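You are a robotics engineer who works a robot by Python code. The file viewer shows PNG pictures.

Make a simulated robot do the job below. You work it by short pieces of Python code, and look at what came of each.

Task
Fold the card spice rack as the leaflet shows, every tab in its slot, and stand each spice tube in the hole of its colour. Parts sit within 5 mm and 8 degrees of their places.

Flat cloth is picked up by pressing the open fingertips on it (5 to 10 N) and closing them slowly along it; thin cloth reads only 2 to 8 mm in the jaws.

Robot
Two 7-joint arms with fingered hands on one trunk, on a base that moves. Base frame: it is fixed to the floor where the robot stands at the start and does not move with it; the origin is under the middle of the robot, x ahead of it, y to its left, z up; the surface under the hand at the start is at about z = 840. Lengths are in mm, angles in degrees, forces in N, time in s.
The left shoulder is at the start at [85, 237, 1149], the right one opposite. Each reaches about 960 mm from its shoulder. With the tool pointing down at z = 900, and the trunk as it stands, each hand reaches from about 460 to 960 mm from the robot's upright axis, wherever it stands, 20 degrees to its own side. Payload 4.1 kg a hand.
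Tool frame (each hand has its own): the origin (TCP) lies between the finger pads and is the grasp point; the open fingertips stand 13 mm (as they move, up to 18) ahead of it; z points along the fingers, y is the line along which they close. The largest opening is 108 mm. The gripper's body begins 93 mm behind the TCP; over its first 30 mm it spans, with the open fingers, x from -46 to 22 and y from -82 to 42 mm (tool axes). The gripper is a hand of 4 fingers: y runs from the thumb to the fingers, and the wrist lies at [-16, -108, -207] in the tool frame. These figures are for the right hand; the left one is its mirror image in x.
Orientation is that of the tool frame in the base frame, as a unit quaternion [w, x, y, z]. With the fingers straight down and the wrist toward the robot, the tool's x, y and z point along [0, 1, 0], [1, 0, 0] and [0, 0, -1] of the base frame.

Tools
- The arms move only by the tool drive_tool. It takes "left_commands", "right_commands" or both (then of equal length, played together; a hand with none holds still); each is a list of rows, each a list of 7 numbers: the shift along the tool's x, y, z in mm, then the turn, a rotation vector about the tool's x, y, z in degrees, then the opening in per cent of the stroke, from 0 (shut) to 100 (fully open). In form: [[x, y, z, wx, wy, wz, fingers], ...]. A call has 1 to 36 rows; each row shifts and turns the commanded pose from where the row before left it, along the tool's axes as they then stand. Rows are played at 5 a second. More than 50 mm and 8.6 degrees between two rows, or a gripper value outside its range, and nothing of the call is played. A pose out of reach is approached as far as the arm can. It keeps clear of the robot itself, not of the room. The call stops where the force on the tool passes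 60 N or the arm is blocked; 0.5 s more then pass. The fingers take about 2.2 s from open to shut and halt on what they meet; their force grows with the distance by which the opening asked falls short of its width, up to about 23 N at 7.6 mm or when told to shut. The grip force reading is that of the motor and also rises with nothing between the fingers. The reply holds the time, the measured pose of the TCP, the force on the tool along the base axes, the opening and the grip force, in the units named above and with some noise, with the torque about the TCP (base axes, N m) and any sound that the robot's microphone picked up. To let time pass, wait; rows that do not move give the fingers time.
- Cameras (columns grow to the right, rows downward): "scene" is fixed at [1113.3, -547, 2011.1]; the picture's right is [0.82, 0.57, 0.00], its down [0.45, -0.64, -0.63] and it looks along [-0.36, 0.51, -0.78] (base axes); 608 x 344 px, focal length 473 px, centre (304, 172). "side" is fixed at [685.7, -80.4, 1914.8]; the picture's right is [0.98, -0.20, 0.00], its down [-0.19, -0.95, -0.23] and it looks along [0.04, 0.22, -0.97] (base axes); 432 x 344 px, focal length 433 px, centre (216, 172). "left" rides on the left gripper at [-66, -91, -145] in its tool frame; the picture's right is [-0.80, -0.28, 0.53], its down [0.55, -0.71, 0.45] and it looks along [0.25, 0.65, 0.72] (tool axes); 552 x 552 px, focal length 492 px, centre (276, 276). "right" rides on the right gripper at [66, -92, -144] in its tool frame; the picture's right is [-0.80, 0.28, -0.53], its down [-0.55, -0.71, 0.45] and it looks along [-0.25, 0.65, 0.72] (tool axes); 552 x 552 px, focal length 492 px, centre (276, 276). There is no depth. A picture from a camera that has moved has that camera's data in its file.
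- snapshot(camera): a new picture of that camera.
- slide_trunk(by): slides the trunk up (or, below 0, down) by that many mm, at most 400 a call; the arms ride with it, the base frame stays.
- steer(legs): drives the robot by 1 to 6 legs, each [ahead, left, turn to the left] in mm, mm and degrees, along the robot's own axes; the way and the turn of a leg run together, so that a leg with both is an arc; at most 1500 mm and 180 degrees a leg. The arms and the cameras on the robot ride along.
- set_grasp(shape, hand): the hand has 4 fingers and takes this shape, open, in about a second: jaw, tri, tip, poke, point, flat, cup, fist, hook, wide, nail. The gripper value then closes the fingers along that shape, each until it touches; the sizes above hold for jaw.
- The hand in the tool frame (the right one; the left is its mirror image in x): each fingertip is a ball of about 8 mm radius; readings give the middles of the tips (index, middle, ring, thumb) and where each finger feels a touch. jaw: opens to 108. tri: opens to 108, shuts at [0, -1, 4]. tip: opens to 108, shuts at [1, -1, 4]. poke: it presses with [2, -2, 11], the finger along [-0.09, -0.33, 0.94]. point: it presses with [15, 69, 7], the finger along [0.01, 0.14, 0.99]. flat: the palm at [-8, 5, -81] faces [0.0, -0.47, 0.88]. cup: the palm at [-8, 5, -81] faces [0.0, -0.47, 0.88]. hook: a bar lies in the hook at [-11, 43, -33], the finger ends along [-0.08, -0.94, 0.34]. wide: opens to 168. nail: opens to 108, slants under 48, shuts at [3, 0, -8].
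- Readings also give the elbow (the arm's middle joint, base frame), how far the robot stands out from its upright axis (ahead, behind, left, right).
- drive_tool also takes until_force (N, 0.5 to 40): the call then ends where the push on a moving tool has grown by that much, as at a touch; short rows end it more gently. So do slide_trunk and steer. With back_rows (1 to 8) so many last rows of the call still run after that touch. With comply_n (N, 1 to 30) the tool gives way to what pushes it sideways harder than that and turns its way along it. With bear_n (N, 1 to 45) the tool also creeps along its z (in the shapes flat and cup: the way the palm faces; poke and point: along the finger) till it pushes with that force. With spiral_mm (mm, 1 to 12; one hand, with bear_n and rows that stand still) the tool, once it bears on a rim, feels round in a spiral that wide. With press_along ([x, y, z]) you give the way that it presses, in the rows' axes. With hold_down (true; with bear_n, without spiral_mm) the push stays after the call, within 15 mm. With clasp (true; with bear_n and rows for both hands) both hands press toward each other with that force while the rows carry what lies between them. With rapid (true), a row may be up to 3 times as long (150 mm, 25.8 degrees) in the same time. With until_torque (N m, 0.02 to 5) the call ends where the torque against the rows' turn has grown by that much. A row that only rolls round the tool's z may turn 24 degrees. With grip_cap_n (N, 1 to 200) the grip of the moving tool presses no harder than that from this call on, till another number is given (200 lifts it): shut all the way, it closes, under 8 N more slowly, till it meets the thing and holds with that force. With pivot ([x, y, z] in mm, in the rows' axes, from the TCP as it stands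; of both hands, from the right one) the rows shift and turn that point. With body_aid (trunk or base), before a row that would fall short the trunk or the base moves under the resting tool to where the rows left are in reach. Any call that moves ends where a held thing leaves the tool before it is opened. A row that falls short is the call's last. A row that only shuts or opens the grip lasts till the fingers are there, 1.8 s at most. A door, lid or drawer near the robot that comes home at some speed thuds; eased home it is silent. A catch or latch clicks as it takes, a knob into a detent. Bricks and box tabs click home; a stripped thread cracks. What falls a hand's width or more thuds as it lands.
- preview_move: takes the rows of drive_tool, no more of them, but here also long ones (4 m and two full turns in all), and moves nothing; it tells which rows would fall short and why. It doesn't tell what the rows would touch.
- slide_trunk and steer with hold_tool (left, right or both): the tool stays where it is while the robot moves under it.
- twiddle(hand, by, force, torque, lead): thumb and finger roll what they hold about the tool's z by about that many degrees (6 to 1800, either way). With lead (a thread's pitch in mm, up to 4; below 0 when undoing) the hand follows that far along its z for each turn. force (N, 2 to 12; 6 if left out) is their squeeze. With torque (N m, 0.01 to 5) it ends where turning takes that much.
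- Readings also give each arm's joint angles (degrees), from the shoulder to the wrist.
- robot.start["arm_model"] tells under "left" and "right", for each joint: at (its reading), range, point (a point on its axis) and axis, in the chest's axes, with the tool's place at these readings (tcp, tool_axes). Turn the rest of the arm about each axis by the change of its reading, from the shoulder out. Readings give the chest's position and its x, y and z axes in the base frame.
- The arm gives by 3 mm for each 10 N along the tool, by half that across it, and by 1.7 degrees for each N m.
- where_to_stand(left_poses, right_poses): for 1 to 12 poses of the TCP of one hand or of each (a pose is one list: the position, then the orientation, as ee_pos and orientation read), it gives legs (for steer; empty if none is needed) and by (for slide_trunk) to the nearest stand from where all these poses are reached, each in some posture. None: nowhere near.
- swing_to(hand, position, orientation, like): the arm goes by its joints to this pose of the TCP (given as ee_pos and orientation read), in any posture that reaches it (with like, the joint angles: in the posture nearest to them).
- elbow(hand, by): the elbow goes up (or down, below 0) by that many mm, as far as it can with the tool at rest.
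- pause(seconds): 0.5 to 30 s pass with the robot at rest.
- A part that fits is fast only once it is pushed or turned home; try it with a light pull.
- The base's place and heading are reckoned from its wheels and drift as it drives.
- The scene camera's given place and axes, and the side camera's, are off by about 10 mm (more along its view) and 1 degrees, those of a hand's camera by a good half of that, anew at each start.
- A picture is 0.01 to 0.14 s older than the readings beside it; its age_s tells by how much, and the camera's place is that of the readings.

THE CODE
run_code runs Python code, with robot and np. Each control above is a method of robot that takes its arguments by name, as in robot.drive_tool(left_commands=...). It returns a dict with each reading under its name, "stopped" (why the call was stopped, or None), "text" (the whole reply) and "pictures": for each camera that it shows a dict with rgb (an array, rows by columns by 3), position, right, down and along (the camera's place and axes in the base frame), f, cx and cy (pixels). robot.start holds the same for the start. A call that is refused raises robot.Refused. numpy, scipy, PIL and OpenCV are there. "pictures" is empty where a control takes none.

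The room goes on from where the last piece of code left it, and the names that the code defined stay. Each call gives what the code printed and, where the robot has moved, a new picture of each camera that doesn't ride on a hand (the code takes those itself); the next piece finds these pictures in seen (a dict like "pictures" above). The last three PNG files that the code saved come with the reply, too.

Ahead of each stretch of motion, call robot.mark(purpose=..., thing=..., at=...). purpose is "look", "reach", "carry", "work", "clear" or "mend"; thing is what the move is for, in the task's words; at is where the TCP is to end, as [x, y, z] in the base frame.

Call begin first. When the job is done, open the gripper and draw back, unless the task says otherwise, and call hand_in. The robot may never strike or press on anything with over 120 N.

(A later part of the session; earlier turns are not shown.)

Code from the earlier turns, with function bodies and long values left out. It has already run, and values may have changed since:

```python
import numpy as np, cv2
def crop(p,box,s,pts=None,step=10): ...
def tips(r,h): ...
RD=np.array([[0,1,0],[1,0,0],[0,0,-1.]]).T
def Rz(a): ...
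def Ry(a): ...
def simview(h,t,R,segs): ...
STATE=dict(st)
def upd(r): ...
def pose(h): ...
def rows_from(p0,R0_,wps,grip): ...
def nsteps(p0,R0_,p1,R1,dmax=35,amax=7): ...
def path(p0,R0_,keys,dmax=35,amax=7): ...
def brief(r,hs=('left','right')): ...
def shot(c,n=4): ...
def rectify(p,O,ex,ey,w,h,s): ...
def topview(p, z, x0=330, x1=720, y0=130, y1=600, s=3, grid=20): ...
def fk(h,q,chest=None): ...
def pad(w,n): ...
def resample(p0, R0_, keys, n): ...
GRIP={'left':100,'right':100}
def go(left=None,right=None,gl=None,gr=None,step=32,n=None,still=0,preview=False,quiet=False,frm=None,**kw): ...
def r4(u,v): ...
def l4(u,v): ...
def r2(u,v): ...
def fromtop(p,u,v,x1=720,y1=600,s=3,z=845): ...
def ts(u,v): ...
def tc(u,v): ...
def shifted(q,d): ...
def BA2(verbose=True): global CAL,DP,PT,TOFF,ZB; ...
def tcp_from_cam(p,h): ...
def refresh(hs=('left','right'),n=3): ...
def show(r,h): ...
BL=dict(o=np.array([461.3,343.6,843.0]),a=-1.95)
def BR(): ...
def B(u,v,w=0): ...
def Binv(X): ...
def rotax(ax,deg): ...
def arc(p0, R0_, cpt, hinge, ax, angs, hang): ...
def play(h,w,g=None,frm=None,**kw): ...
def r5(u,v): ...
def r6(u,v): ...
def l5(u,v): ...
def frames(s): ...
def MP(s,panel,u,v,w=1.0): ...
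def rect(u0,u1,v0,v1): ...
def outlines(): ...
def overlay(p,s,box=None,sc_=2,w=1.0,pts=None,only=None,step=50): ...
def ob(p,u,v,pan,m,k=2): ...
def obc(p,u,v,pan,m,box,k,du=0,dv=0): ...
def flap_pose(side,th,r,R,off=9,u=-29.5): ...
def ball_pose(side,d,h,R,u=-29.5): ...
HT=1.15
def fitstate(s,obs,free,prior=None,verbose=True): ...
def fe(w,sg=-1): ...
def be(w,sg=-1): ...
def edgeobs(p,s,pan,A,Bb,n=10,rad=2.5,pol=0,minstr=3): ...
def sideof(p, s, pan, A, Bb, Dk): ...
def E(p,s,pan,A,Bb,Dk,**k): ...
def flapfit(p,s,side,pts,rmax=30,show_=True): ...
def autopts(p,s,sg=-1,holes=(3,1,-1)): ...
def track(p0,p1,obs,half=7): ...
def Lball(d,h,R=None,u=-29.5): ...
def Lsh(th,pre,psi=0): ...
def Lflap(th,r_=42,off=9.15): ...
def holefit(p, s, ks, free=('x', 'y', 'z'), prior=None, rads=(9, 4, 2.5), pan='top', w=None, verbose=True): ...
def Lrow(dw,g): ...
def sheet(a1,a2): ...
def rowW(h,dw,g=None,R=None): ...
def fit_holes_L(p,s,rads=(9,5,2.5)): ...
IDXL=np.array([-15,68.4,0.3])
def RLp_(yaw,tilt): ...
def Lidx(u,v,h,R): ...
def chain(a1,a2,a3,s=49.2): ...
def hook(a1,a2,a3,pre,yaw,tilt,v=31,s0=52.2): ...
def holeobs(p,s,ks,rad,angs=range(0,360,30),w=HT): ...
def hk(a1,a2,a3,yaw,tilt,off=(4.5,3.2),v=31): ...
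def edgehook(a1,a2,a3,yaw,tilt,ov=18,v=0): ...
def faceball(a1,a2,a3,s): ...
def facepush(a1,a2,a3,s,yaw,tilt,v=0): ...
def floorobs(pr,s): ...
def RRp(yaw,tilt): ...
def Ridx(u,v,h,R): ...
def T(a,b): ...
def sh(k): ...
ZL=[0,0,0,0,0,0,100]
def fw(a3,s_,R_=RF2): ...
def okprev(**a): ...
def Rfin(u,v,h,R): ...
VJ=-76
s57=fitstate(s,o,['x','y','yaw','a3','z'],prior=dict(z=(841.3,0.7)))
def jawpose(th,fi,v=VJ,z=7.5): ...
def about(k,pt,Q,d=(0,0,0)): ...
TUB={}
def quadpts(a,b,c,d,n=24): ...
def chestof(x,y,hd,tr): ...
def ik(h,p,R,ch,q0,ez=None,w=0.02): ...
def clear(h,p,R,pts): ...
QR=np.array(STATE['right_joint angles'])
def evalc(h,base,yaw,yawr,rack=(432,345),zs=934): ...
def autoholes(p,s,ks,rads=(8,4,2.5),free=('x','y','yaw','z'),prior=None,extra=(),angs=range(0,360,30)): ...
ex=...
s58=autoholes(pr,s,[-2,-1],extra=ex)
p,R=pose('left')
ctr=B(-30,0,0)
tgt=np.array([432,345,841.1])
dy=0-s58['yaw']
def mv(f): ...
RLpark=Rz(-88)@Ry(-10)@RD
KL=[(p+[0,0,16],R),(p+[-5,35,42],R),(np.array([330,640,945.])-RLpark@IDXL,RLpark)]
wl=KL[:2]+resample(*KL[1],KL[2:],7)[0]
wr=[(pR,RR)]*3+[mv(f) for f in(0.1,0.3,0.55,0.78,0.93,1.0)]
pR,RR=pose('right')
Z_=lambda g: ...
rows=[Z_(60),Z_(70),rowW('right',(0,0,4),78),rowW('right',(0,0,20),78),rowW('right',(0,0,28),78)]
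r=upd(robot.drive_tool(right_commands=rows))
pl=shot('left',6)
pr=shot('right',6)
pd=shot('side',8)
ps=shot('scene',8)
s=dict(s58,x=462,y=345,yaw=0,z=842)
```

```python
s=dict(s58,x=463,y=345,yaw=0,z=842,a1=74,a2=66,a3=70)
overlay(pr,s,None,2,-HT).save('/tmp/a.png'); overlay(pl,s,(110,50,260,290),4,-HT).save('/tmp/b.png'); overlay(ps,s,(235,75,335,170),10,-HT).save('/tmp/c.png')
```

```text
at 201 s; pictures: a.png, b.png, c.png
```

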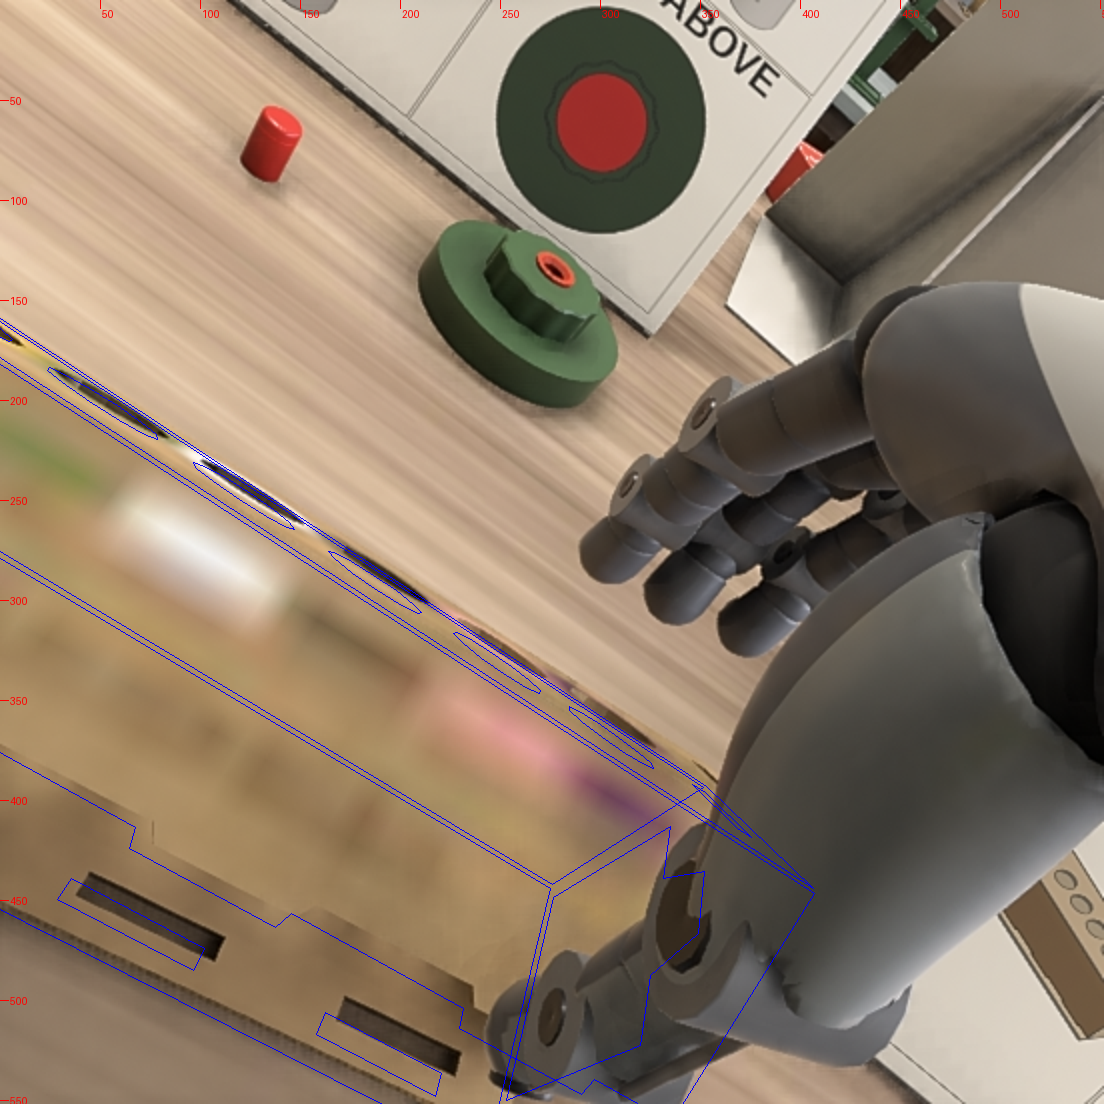

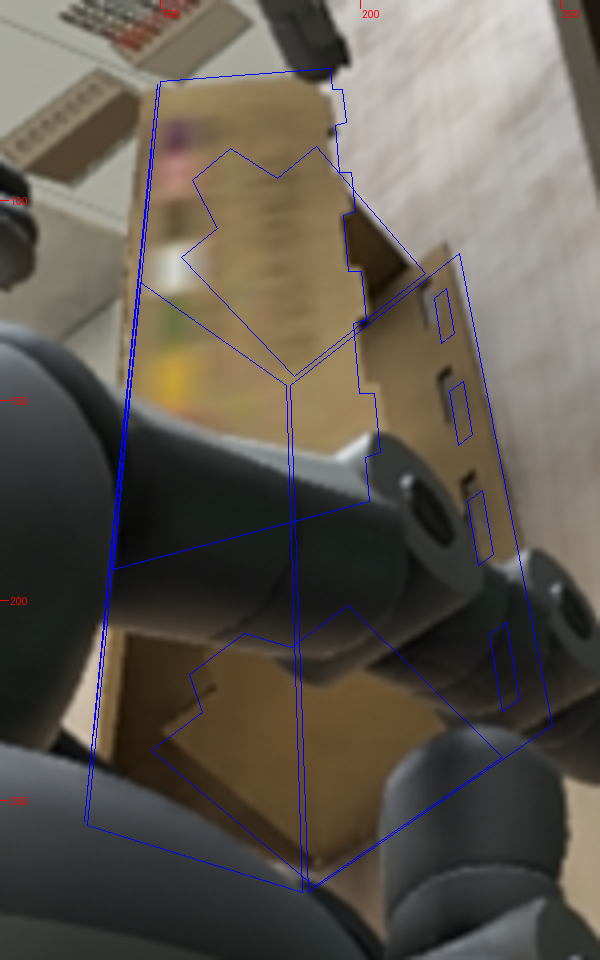

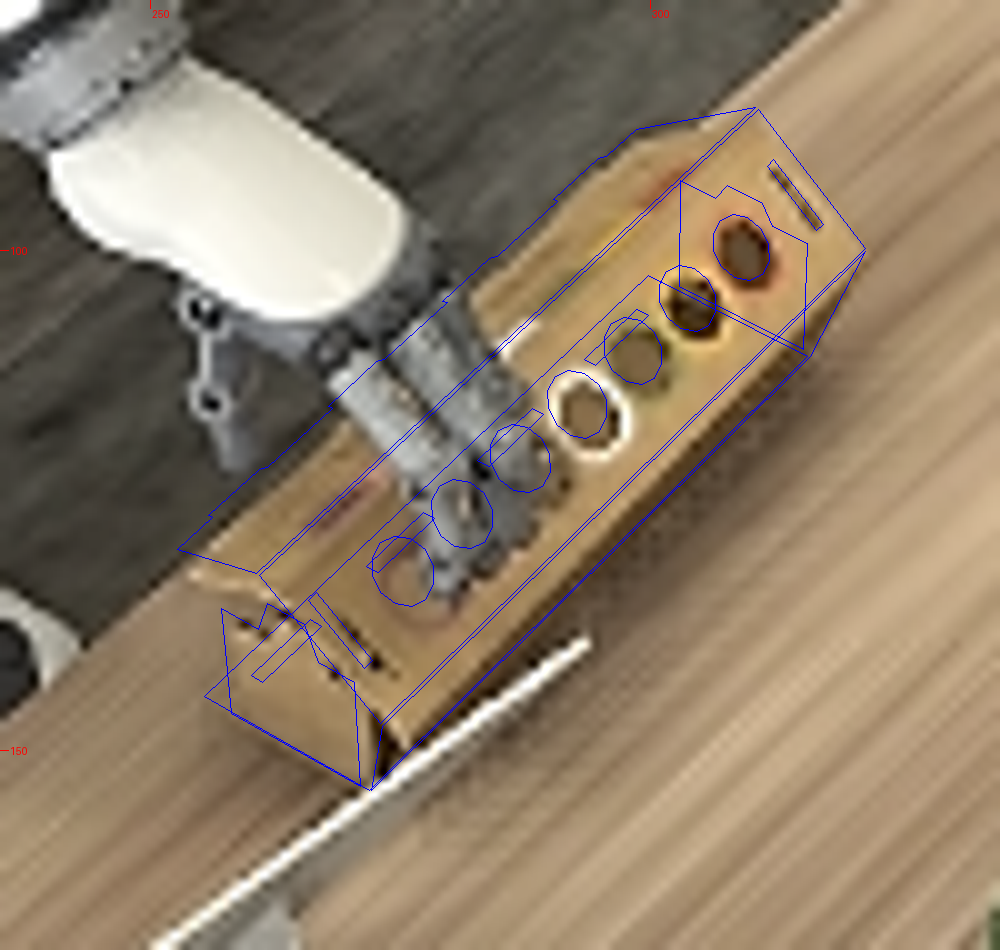

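```python
bs=(235,75,335,170); bl=(110,50,260,290)
o=[ob(pr,76,893,'floor',(-62.4,-15.3,HT)),ob(pr,216,960,'floor',(-62.4,-46.7,HT)),ob(pr,336,1020,'floor',(-62.4,-77.3,HT)),ob(pr,455,1076,'floor',(-62.4,-108.7,HT)),
   ob(pr,110,402,'top',(82,31,-HT)),ob(pr,253,492,'top',(82,0,-HT)),ob(pr,387,575,'top',(82,-31,-HT)),ob(pr,500,648,'top',(82,-62,-HT)),
   ob(pr,153,843,'front',(164.2,-18,-HT)),ob(pr,297,915,'front',(164.2,-44,-HT)),ob(pr,474,1007,'front',(164.2,-80,-HT)),
   obc(ps,747,255,'top',(82,93,-HT),bs,10),obc(ps,695,308,'top',(82,62,-HT),bs,10),obc(ps,590,416,'top',(82,0,-HT),bs,10),obc(ps,191,576,'front',(161.2,-124.6,0),bs,10),obc(ps,405,742,'top',(52,-135,0),bs,10),obc(ps,866,252,'top',(52,135,0),bs,10),
   obc(pl,445,243,'floor',(-69.2,-125,HT),bl,4),obc(pl,320,865,'floor',(0,125,0),bl,4),obc(pl,143,88,'top',(112,-135,-HT),bl,4),obc(pl,322,80,'front',(161.2,-124.6,-HT),bl,4)]
s59=fitstate(s,o,['x','y','yaw','z','a1','a2','a3'],prior=dict(z=(843,1.5)))
s=s59
overlay(pr,s,None,2,-HT).save('/tmp/a.png'); overlay(pd,s,(45,50,135,180),7,-HT).save('/tmp/b.png')
```

```text
{'x': 463.8, 'y': 344.7, 'yaw': 1.9, 'z': 842.6, 'roll': 0, 'pitch': 0.0, 'aR': 90, 'aL': 90.5, 'a1': 69.2, 'a2': 73.4, 'a3': 66.7}
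[[0.1, 0.4], [-1.2, 0.1], [0.8, 0.1], [0.4, 0.6], [1.3, 0.6], [-0.1, -0.3], [-2.5, -1.2], [0.8, -0.0], [-0.2, -0.1], [-0.6, 0.3], [0.6, -0.0], [-0.8, -0.3], [-0.6, -0.4], [-0.7, -0.4], [0.1, -0.8], [-0.3, -0.7], [-0.2, -0.0], [-1.1, 2.4], [-1.5, 3.6], [0.6, 4.8], [-1.4, 1.8]]
at 201 s; pictures: a.png, b.png
```

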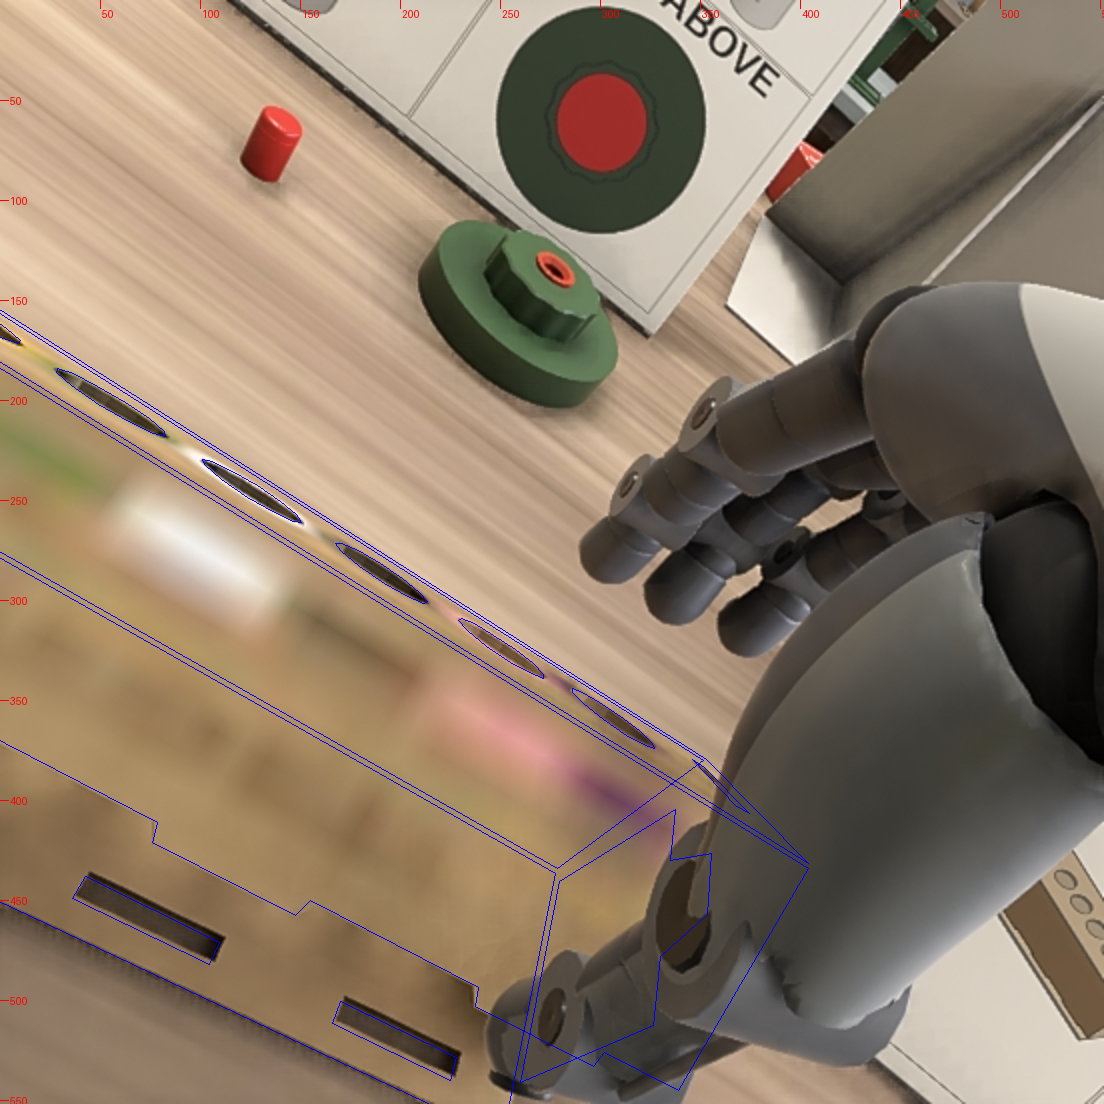

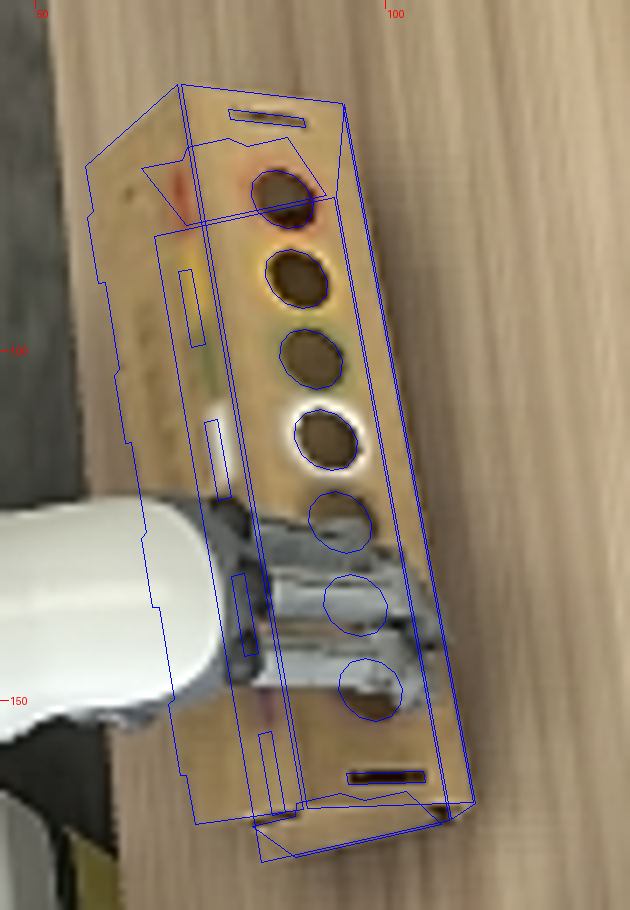

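```python
BL['o']=np.array([s59['x'],s59['y'],841.1]); BL['a']=s59['yaw']
refresh(); p,R=pose('left')
RL=RLp_(-90,18)
c0=faceball(s59['a1'],s59['a2'],0,-53); print(c0)
K=[Lidx(-5,190,118,RLp_(-90,13)),Lidx(25,40,100,RLp_(-90,17)),Lidx(c0[0]+3,-12,c0[1]+18,RL),Lidx(c0[0],-15.5,c0[1]+6,RL)]
w,L_=resample(p,R,K,11); print(L_)
if okprev(left_commands=rows_from(p,R,w,100)):
    robot.mark(purpose='mend',thing='back wall and top of the card spice rack (sprang open)',at=[float(x) for x in K[-1][0].round(0)])
    r=play('left',w)
    refresh(); p,R=pose('left'); print('L',Binv(p+R@IDXL).round(1),Binv(tips(r,'left')[0]).round(1))
    pl=shot('left',6); pr=shot('right',6); pd=shot('side',8); ps=shot('scene',8)
    overlay(pl,s59,(150,50,552,552),2,-HT).save('/tmp/a.png'); overlay(pr,s59,(50,100,400,400),3,-HT,pts=[p+R@IDXL]).save('/tmp/b.png'); overlay(pd,s59,(55,70,135,180),9,-HT,pts=[p+R@IDXL]).save('/tmp/c.png')
```

```text
[17.79122235 59.16387832]
388.7432695543777
every row is in reach
left stopped None {'ee_pos': [495.9, 400.6, 881.0], 'orientation': [0.153, 0.988, 0.015, 0.005], 'ft_force': [0.1, 0.3, -0.1], 'wrist_torque': [0.04, -0.01, -0.01], 'width': 0.1, 'grip_force': 0.1, 'fingertips': [[-14.8, 67.9, 0.2], [10.6, -7.4, -61.1], [27.5, -10.1, -67.9], [-10.6, 33.9, -29.8]]}
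L [ 18.3 -12.   59.5] [18.9 -9.9 60.2]
at 204 s; pictures: scene, side, a.png, b.png, c.png
```

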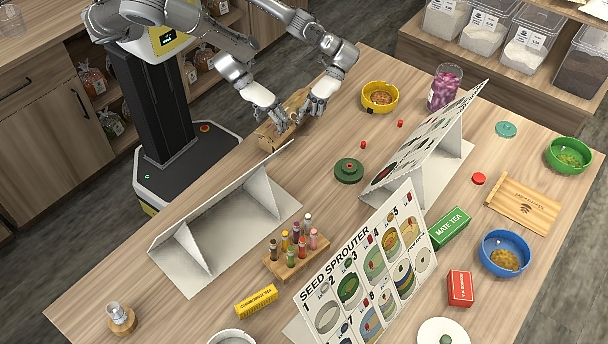

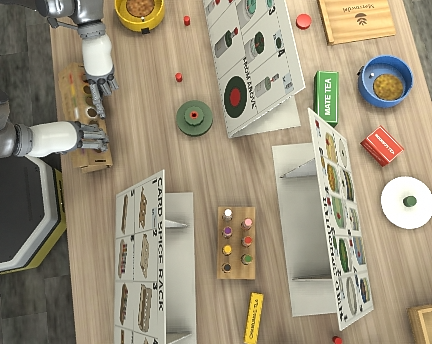

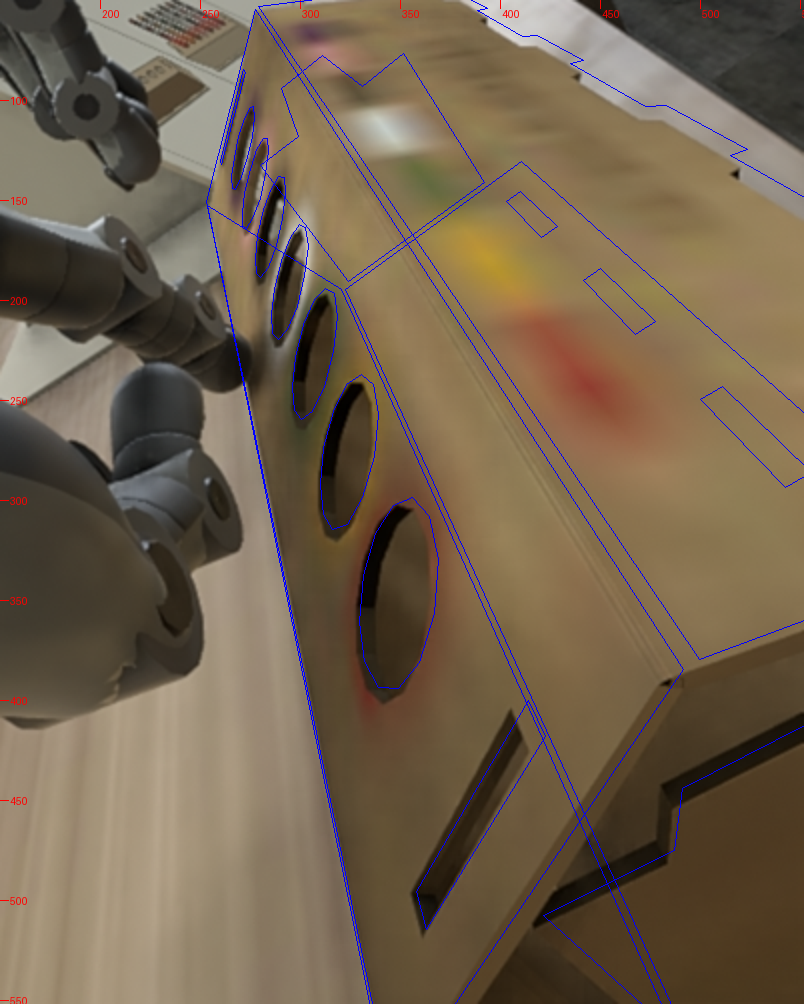

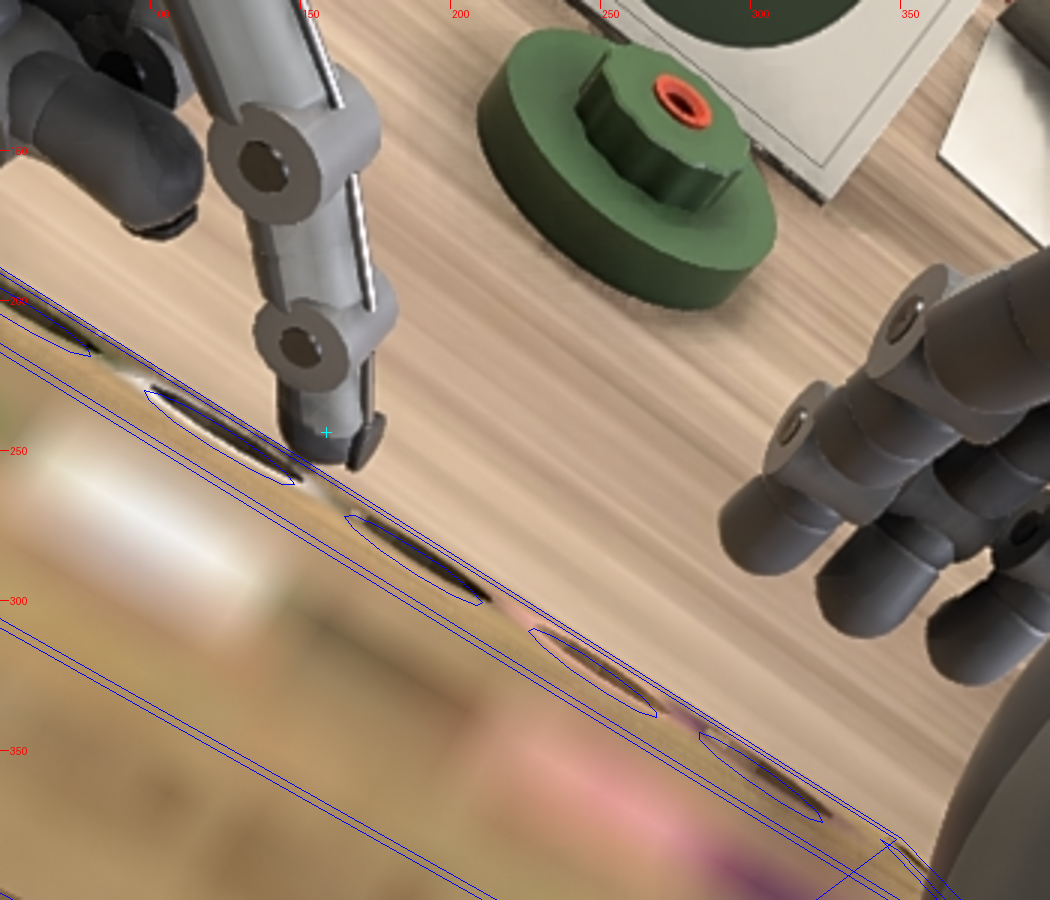

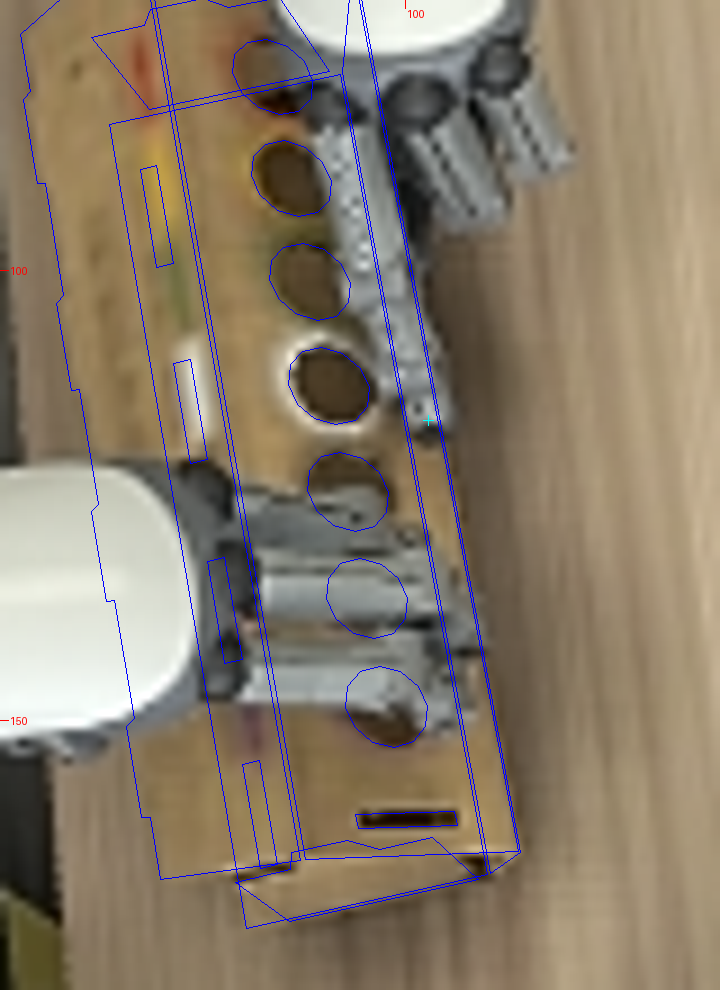

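```python
p,R=pose('left'); dn=[float(x) for x in R.T@np.array([0,0,-1.])]
rows=[rowW('left',d) for d in[(-1.5,-0.5,-2.5),(-1,-0.5,-2),(-1,0,-1),(-3,0,0.5),(-4,0,0.7),(-4,0,0.5),(-4,0,0.2),(-3,0,0),(-2,0,0)]]+[ZL]
robot.mark(purpose='work',thing='back wall and top of the card spice rack, end tabs into its slots',at=[float(x) for x in (p+BR()@np.array([-23,-1,-3.])).round(0)])
r=upd(robot.drive_tool(left_commands=rows,bear_n=9,press_along=dn,hold_down=True)); show(r,'left')
refresh(); p,R=pose('left'); print('L',Binv(p+R@IDXL).round(1),Binv(tips(r,'left')[0]).round(1))
pl=shot('left',6); pr=shot('right',6); pd=shot('side',8); ps=shot('scene',8)
s=dict(s59,a1=90,a2=77,a3=67)
overlay(pl,s,(150,50,552,552),2,-HT).save('/tmp/a.png'); overlay(pr,s,(0,100,400,552),2,-HT).save('/tmp/b.png'); overlay(pd,s,(50,70,130,180),9,-HT).save('/tmp/c.png')
```

```text
left stopped None {'ee_pos': [473.1, 396.4, 876.3], 'orientation': [0.165, 0.986, 0.019, 0.006], 'ft_force': [1.5, -1.9, 11.6], 'still pressing with': 9, 'wrist_torque': [-0.72, 0.2, 0.06], 'width': 0.1, 'grip_force': 0.1, 'fingertips': [[-16.6, 69.7, -0.9], [10.6, -7.4, -61.1], [27.5, -10.1, -67.9], [-10.6, 33.9, -29.8]], 'touch': [[-16.9, 68.9, 3.0], None, None, None]}
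L [ -4.9 -13.4  56. ] [ -5.3 -14.3  58.7]
at 207 s; pictures: scene, side, a.png, b.png, c.png
```

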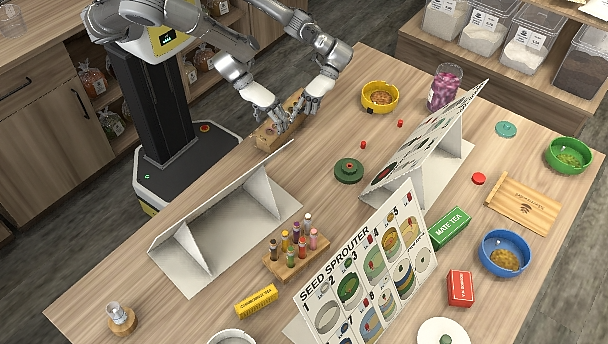

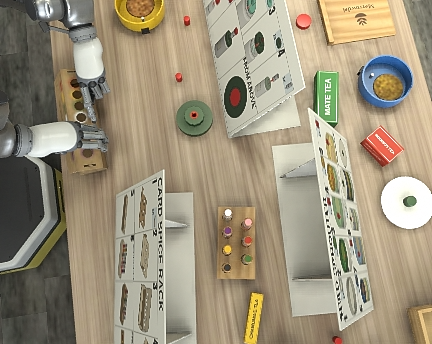

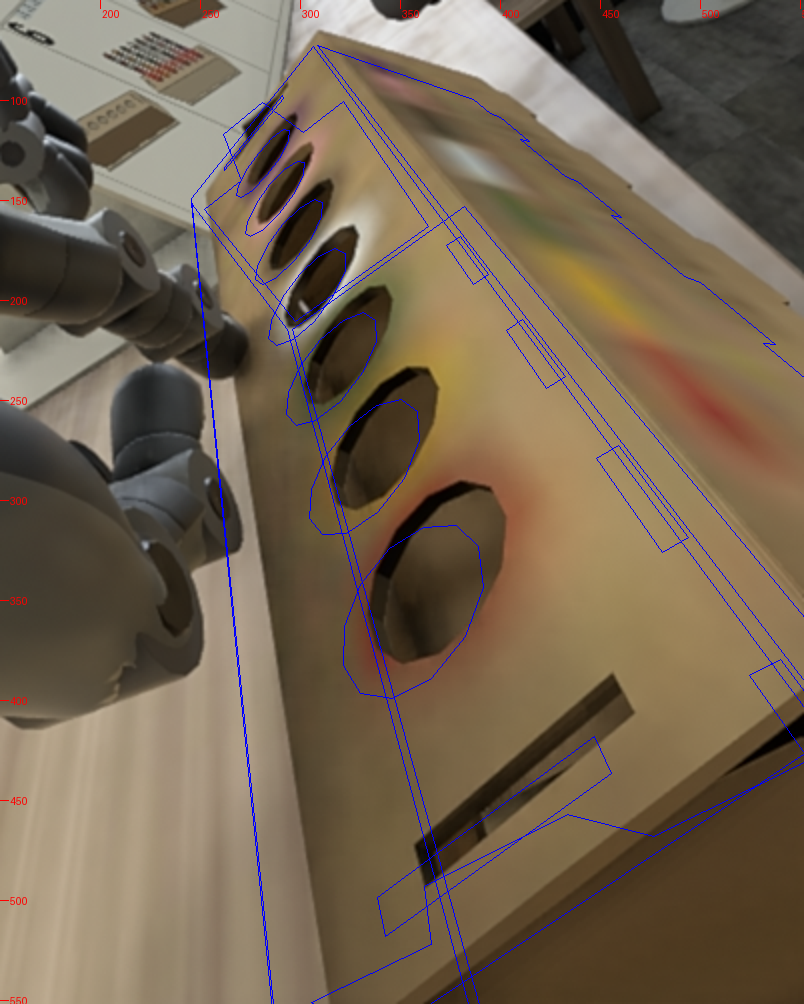

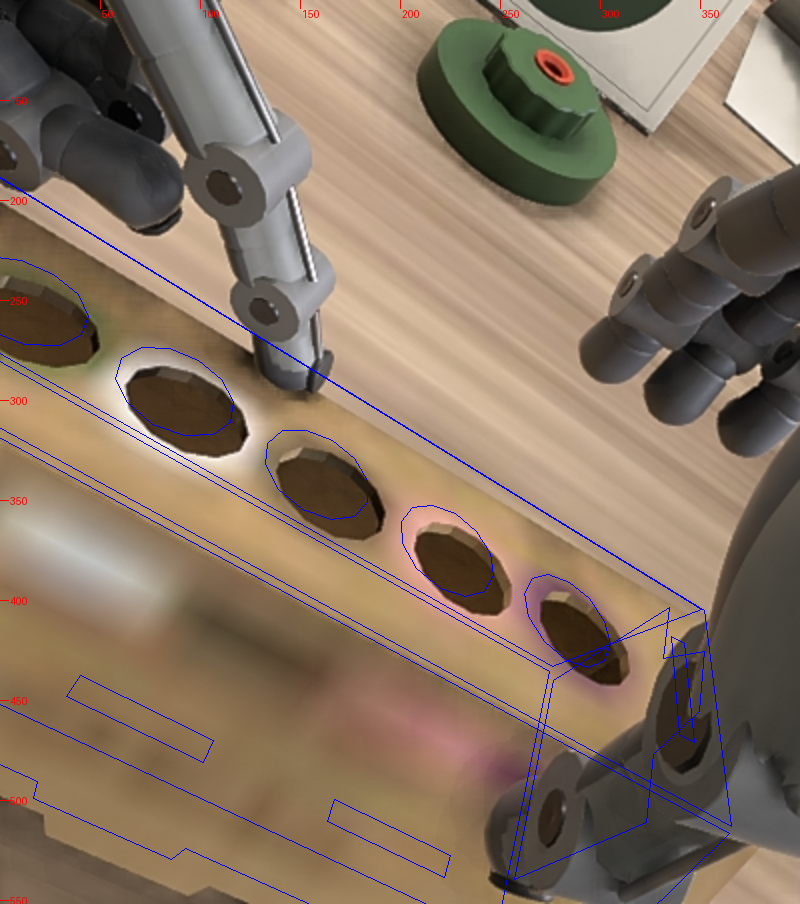

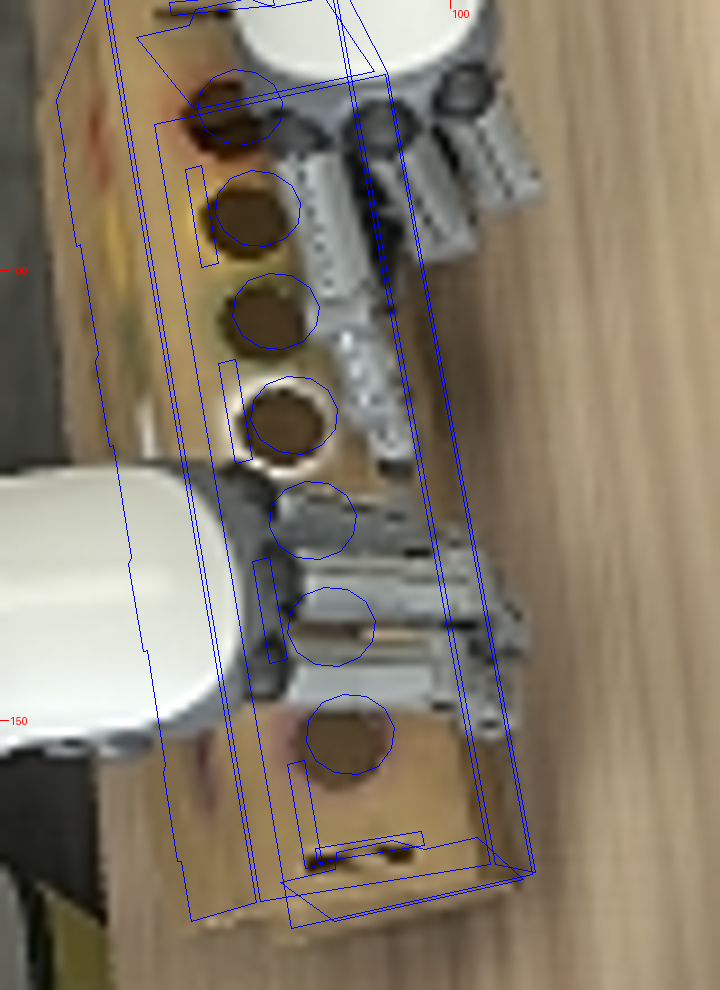

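```python
bd=(50,70,130,180); b2=(0,100); bl=(150,50)
o=[obc(pr,186,411,'top',(82,0,-HT),b2,2),obc(pr,330,493,'top',(82,-31,-HT),b2,2),obc(pr,463,569,'top',(82,-62,-HT),b2,2),obc(pr,584,638,'top',(82,-93,-HT),b2,2),
   obc(pr,46,835,'front',(164.2,-18,-HT),b2,2),obc(pr,190,895,'front',(164.2,-44,-HT),b2,2),
   obc(pd,245,223,'top',(82,62,-HT),bd,9),obc(pd,263,321,'top',(82,31,-HT),bd,9),obc(pd,282,425,'top',(82,0,-HT),bd,9),obc(pd,341,748,'top',(82,-93,-HT),bd,9),obc(pd,286,945,'floor',(-69.2,-125,HT),bd,9),
   obc(pl,438,571,'top',(82,93,-HT),bl,2),obc(pl,385,437,'top',(82,62,-HT),bl,2),obc(pl,350,344,'top',(82,31,-HT),bl,2),obc(pl,320,31,'top',(112,-135,-HT),bl,2),obc(pl,475,73,'front',(161.2,-124.6,-HT),bl,2)]
s60=fitstate(dict(s,x=460,y=340),o,['x','y','yaw','z','a2','a3','a1'],prior=dict(z=(842.5,1),a1=(90.5,1)))
BL['o']=np.array([s60['x'],s60['y'],841.1]); BL['a']=s60['yaw']
p,R=pose('left'); pR,RR=pose('right'); print('L',Binv(p+R@IDXL).round(1),'R',[Binv(t).round(1) for t in tips(STATE,'right')])
for th,ph,s_ in[(180-s60['a1']-s60['a2'],270-s60['a1']-s60['a2']-s60['a3'],37),(9,26,35.7),(5,15,34.3),(4,6,33),(3.5,-2,32)]:
    a2=89.5-th; print(round(th,1),round(ph,1),faceball(90.5,a2,90-ph+th,s_).round(1),chain(90.5,a2,90-ph+th,52.2)[0].round(1))
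```

```text
{'x': 459.9, 'y': 341.3, 'yaw': 2.5, 'z': 840.4, 'roll': 0, 'pitch': 0.0, 'aR': 90, 'aL': 90.5, 'a1': 90.7, 'a2': 71.2, 'a3': 68.1}
[[-0.5, 1.3], [-1.0, 0.8], [-1.9, 0.0], [-2.1, -0.3], [-0.4, -0.0], [-0.4, 0.3], [-0.4, 0.1], [-0.1, 1.1], [0.0, 1.1], [0.2, 0.2], [-0.4, -0.1], [-1.0, -2.2], [-1.0, -0.9], [-1.9, 0.1], [-4.6, 1.1], [-0.5, 0.5]]
L [ -1.  -10.2  56. ] R [array([ 20.7, -68.3,  93.4]), array([ 19.6, -87.5,  94.4]), array([  17.9, -105.1,   98.8]), array([-78.9, -80.8,  79.2])]
18.0 39.9 [-87.3  47.3] [-91.   30.5]
9 26 [-82.5  32.8] [-82.6  14.5]
5 15 [-76.8  26.2] [-73.7   6.8]
4 6 [-71.7  24.2] [-65.8   4.3]
3.5 -2 [-67.2  23.4] [-58.5   3.5]
at 207 s; pictures: none, as the robot has not moved
```

```python
def jawpose(th,fi,v=VJ,z=3.7):
    th=np.array(th,float); fi=np.array(fi,float); d=fi-th; D=np.linalg.norm(d); tau=np.degrees(np.arctan2(d[1],d[0])); w=(D-17)/106.2
    R=RRp(0,tau); yf=8+53.7*w
    return (B(fi[0],v,fi[1])-R@np.array([0,yf,z]),R),100*w
VJ=-78
seq=[((-89,76),(19,84)),((-95,64),(16,64)),((-95,52),(13.5,46)),((-89.5,45),(10.5,41)),((-85.5,38),(9.5,41)),((-82,32),(9,41)),((-78,27.5),(8.5,41))]
w=[];g=[]
for th,fi in seq:
    k,w_=jawpose(th,fi,VJ); w.append(k); g.append(min(w_,100))
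print(np.round(g,1))
refresh(['right']); pR,RR=pose('right')
if okprev(right_commands=rows_from(pR,RR,w,g)):
    robot.mark(purpose='work',thing='front wall of the card spice rack',at=[float(x) for x in w[-1][0].round(0)])
    r=play('right',w+[w[-1]],g+[g[-1]],grip_cap_n=9); show(r,'left')
    refresh(); pR,RR=pose('right'); print([Binv(t).round(1) for t in tips(r,'right')])
    pl=shot('left',6); pr=shot('right',6); pd=shot('side',8); ps=shot('scene',8)
    s=dict(s60,a2=83.5,a3=78)
    overlay(pl,s,(150,50,552,552),2,-HT).save('/tmp/a.png'); overlay(pr,s,(0,100,400,552),2,-HT).save('/tmp/b.png'); overlay(ps,s,(240,120,290,165),18,-HT).save('/tmp/c.png')
```

```text
[86.  88.5 86.3 78.2 73.5 70.1 66.4]
every row is in reach
right stopped None {'ee_pos': [427.5, 263.1, 879.0], 'orientation': [0.056, 0.687, 0.722, 0.057], 'ft_force': [1.0, 0.8, 1.8], 'wrist_torque': [0.0, 0.01, -0.02], 'width': 69.5, 'grip_force': 0.7, 'fingertips': [[9.4, 41.7, 4.1], [-9.5, 42.0, 4.1], [-26.8, 43.6, -0.1], [-4.1, -41.2, 2.8]], 'touch': [[8.8, 36.6, 3.6], [-10.0, 35.3, 2.6], [-27.0, 36.2, -1.1], [-3.9, -33.7, 6.0]]}
left stopped None {'ee_pos': [472.4, 397.4, 878.7], 'orientation': [0.163, 0.987, 0.018, 0.005], 'ft_force': [0.2, -3.3, 8.4], 'still pressing with': 9, 'wrist_torque': [-0.54, 0.13, -0.01], 'width': 103.9, 'grip_force': 0.1, 'fingertips': [[-15.1, 66.3, 0.1], [10.6, -7.4, -61.1], [27.5, -10.1, -67.9], [-10.6, 33.9, -29.8]], 'touch': [[-16.1, 63.8, 5.2], None, None, None]}
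[array([  6. , -67.1,  40.5]), array([  6.4, -86. ,  40.6]), array([   7.4, -103.3,   45. ]), array([-76. , -81. ,  28.6])]
at 210 s; pictures: scene, side, a.png, b.png, c.png
```

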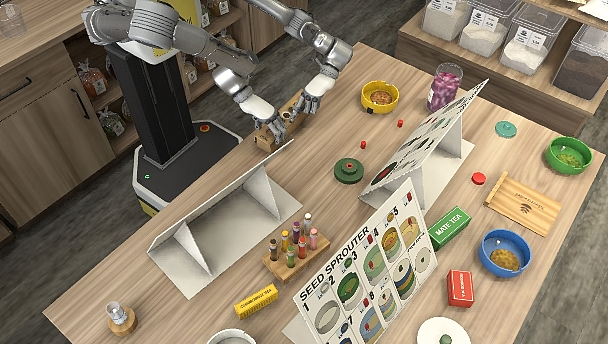

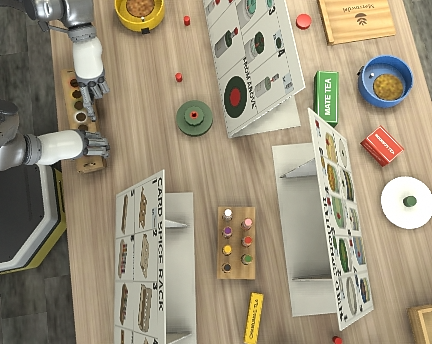

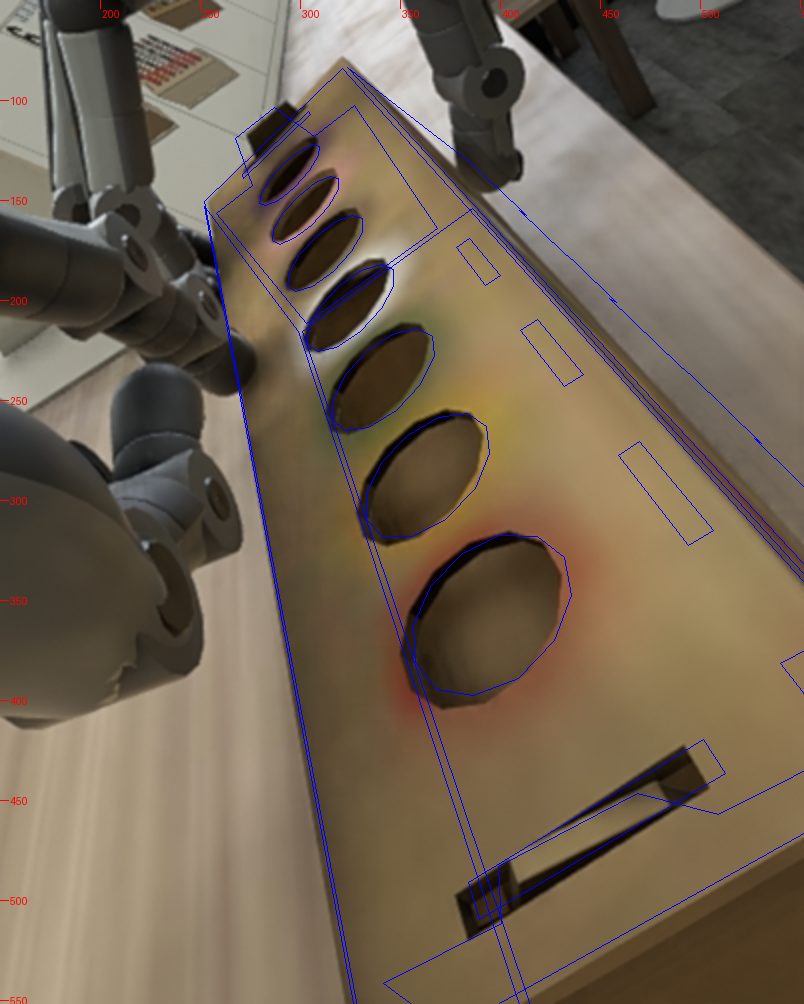

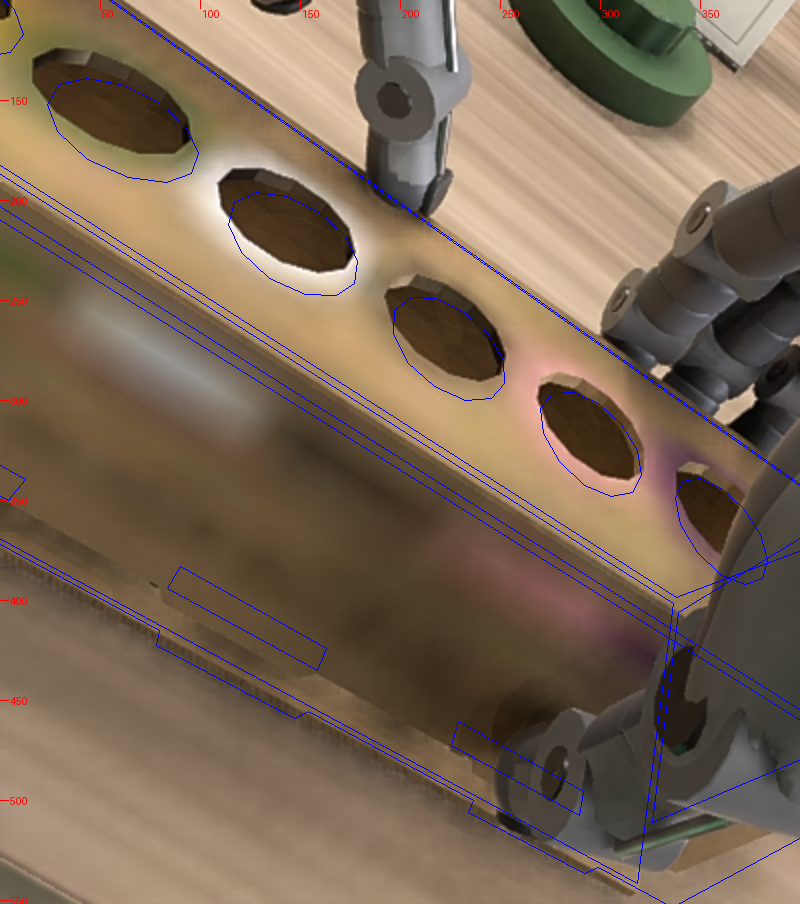

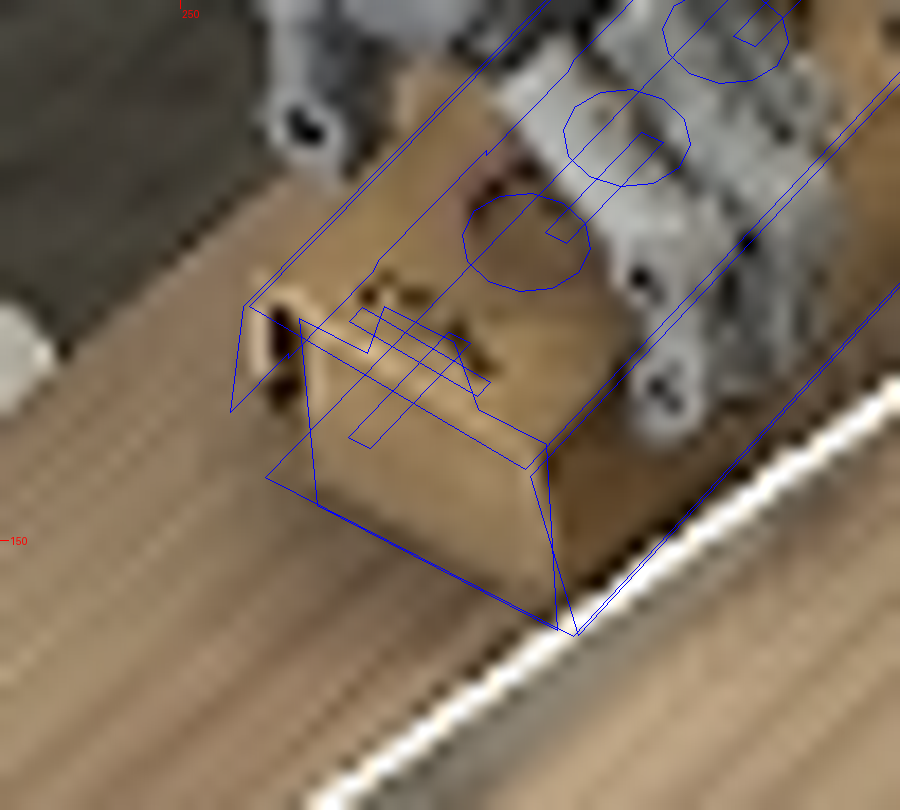

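```python
pR,RR=pose('right'); piv=B(6.5,VJ,40.5); vax=BR()@np.array([0,1.,0])
w=[about((pR,RR),piv,rotax(vax,a),(d,0,h_)) for a,d,h_ in[(-1.3,0.5,-0.2),(-2.6,2,0),(-3.6,3.6,0.3),(-4.2,4.8,0.5)]]; w+=[w[-1]]*2
g=[66.4,62,58,52,52,52]
robot.mark(purpose='work',thing='front wall of the card spice rack, tabs over the floor slots',at=[float(x) for x in w[-1][0].round(0)])
r=play('right',w,g,grip_cap_n=8); show(r,'left')
refresh(); pR,RR=pose('right'); print([Binv(t).round(1) for t in tips(r,'right')])
pl=shot('left',6); pr=shot('right',6); pd=shot('side',8); ps=shot('scene',8)
crop(pl,(330,400,552,552),5).save('/tmp/a.png'); crop(pr,(0,300,330,552),4).save('/tmp/b.png'); crop(ps,(240,120,290,165),18).save('/tmp/c.png')
```

```text
right stopped None {'ee_pos': [431.5, 263.1, 875.5], 'orientation': [0.077, 0.684, 0.721, 0.082], 'ft_force': [-1.6, 1.1, -0.2], 'mean force': [-1.66, -0.11, 0.79], 'wrist_torque': [-0.04, 0.12, 0.03], 'width': 59.9, 'grip_force': 8.1, 'fingertips': [[8.6, 38.0, 4.6], [-9.4, 38.7, 3.9], [-26.8, 39.0, -0.4], [-3.3, -38.2, 2.1]], 'touch': [[8.5, 31.8, 3.5], [-9.1, 32.4, 1.6], [-26.8, 33.8, -2.3], [-4.0, -32.4, 4.4]]}
left stopped None {'ee_pos': [471.3, 397.1, 877.9], 'orientation': [0.162, 0.987, 0.016, 0.005], 'ft_force': [-0.6, 0.5, 8.7], 'mean force': [-0.43, 0.05, 8.89], 'still pressing with': 9, 'wrist_torque': [-0.58, 0.08, -0.04], 'width': 103.9, 'grip_force': 0.0, 'fingertips': [[-14.5, 66.1, 0.3], [10.6, -7.4, -61.1], [27.5, -10.1, -67.9], [-10.6, 33.9, -29.8]], 'touch': [[-14.8, 65.9, 4.8], None, None, None]}
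[array([  6.2, -68. ,  38.4]), array([  6.9, -86. ,  39.2]), array([   6.3, -103.4,   43.5]), array([-68.5, -80.5,  23.8])]
at 212 s; pictures: scene, side, a.png, b.png, c.png
```

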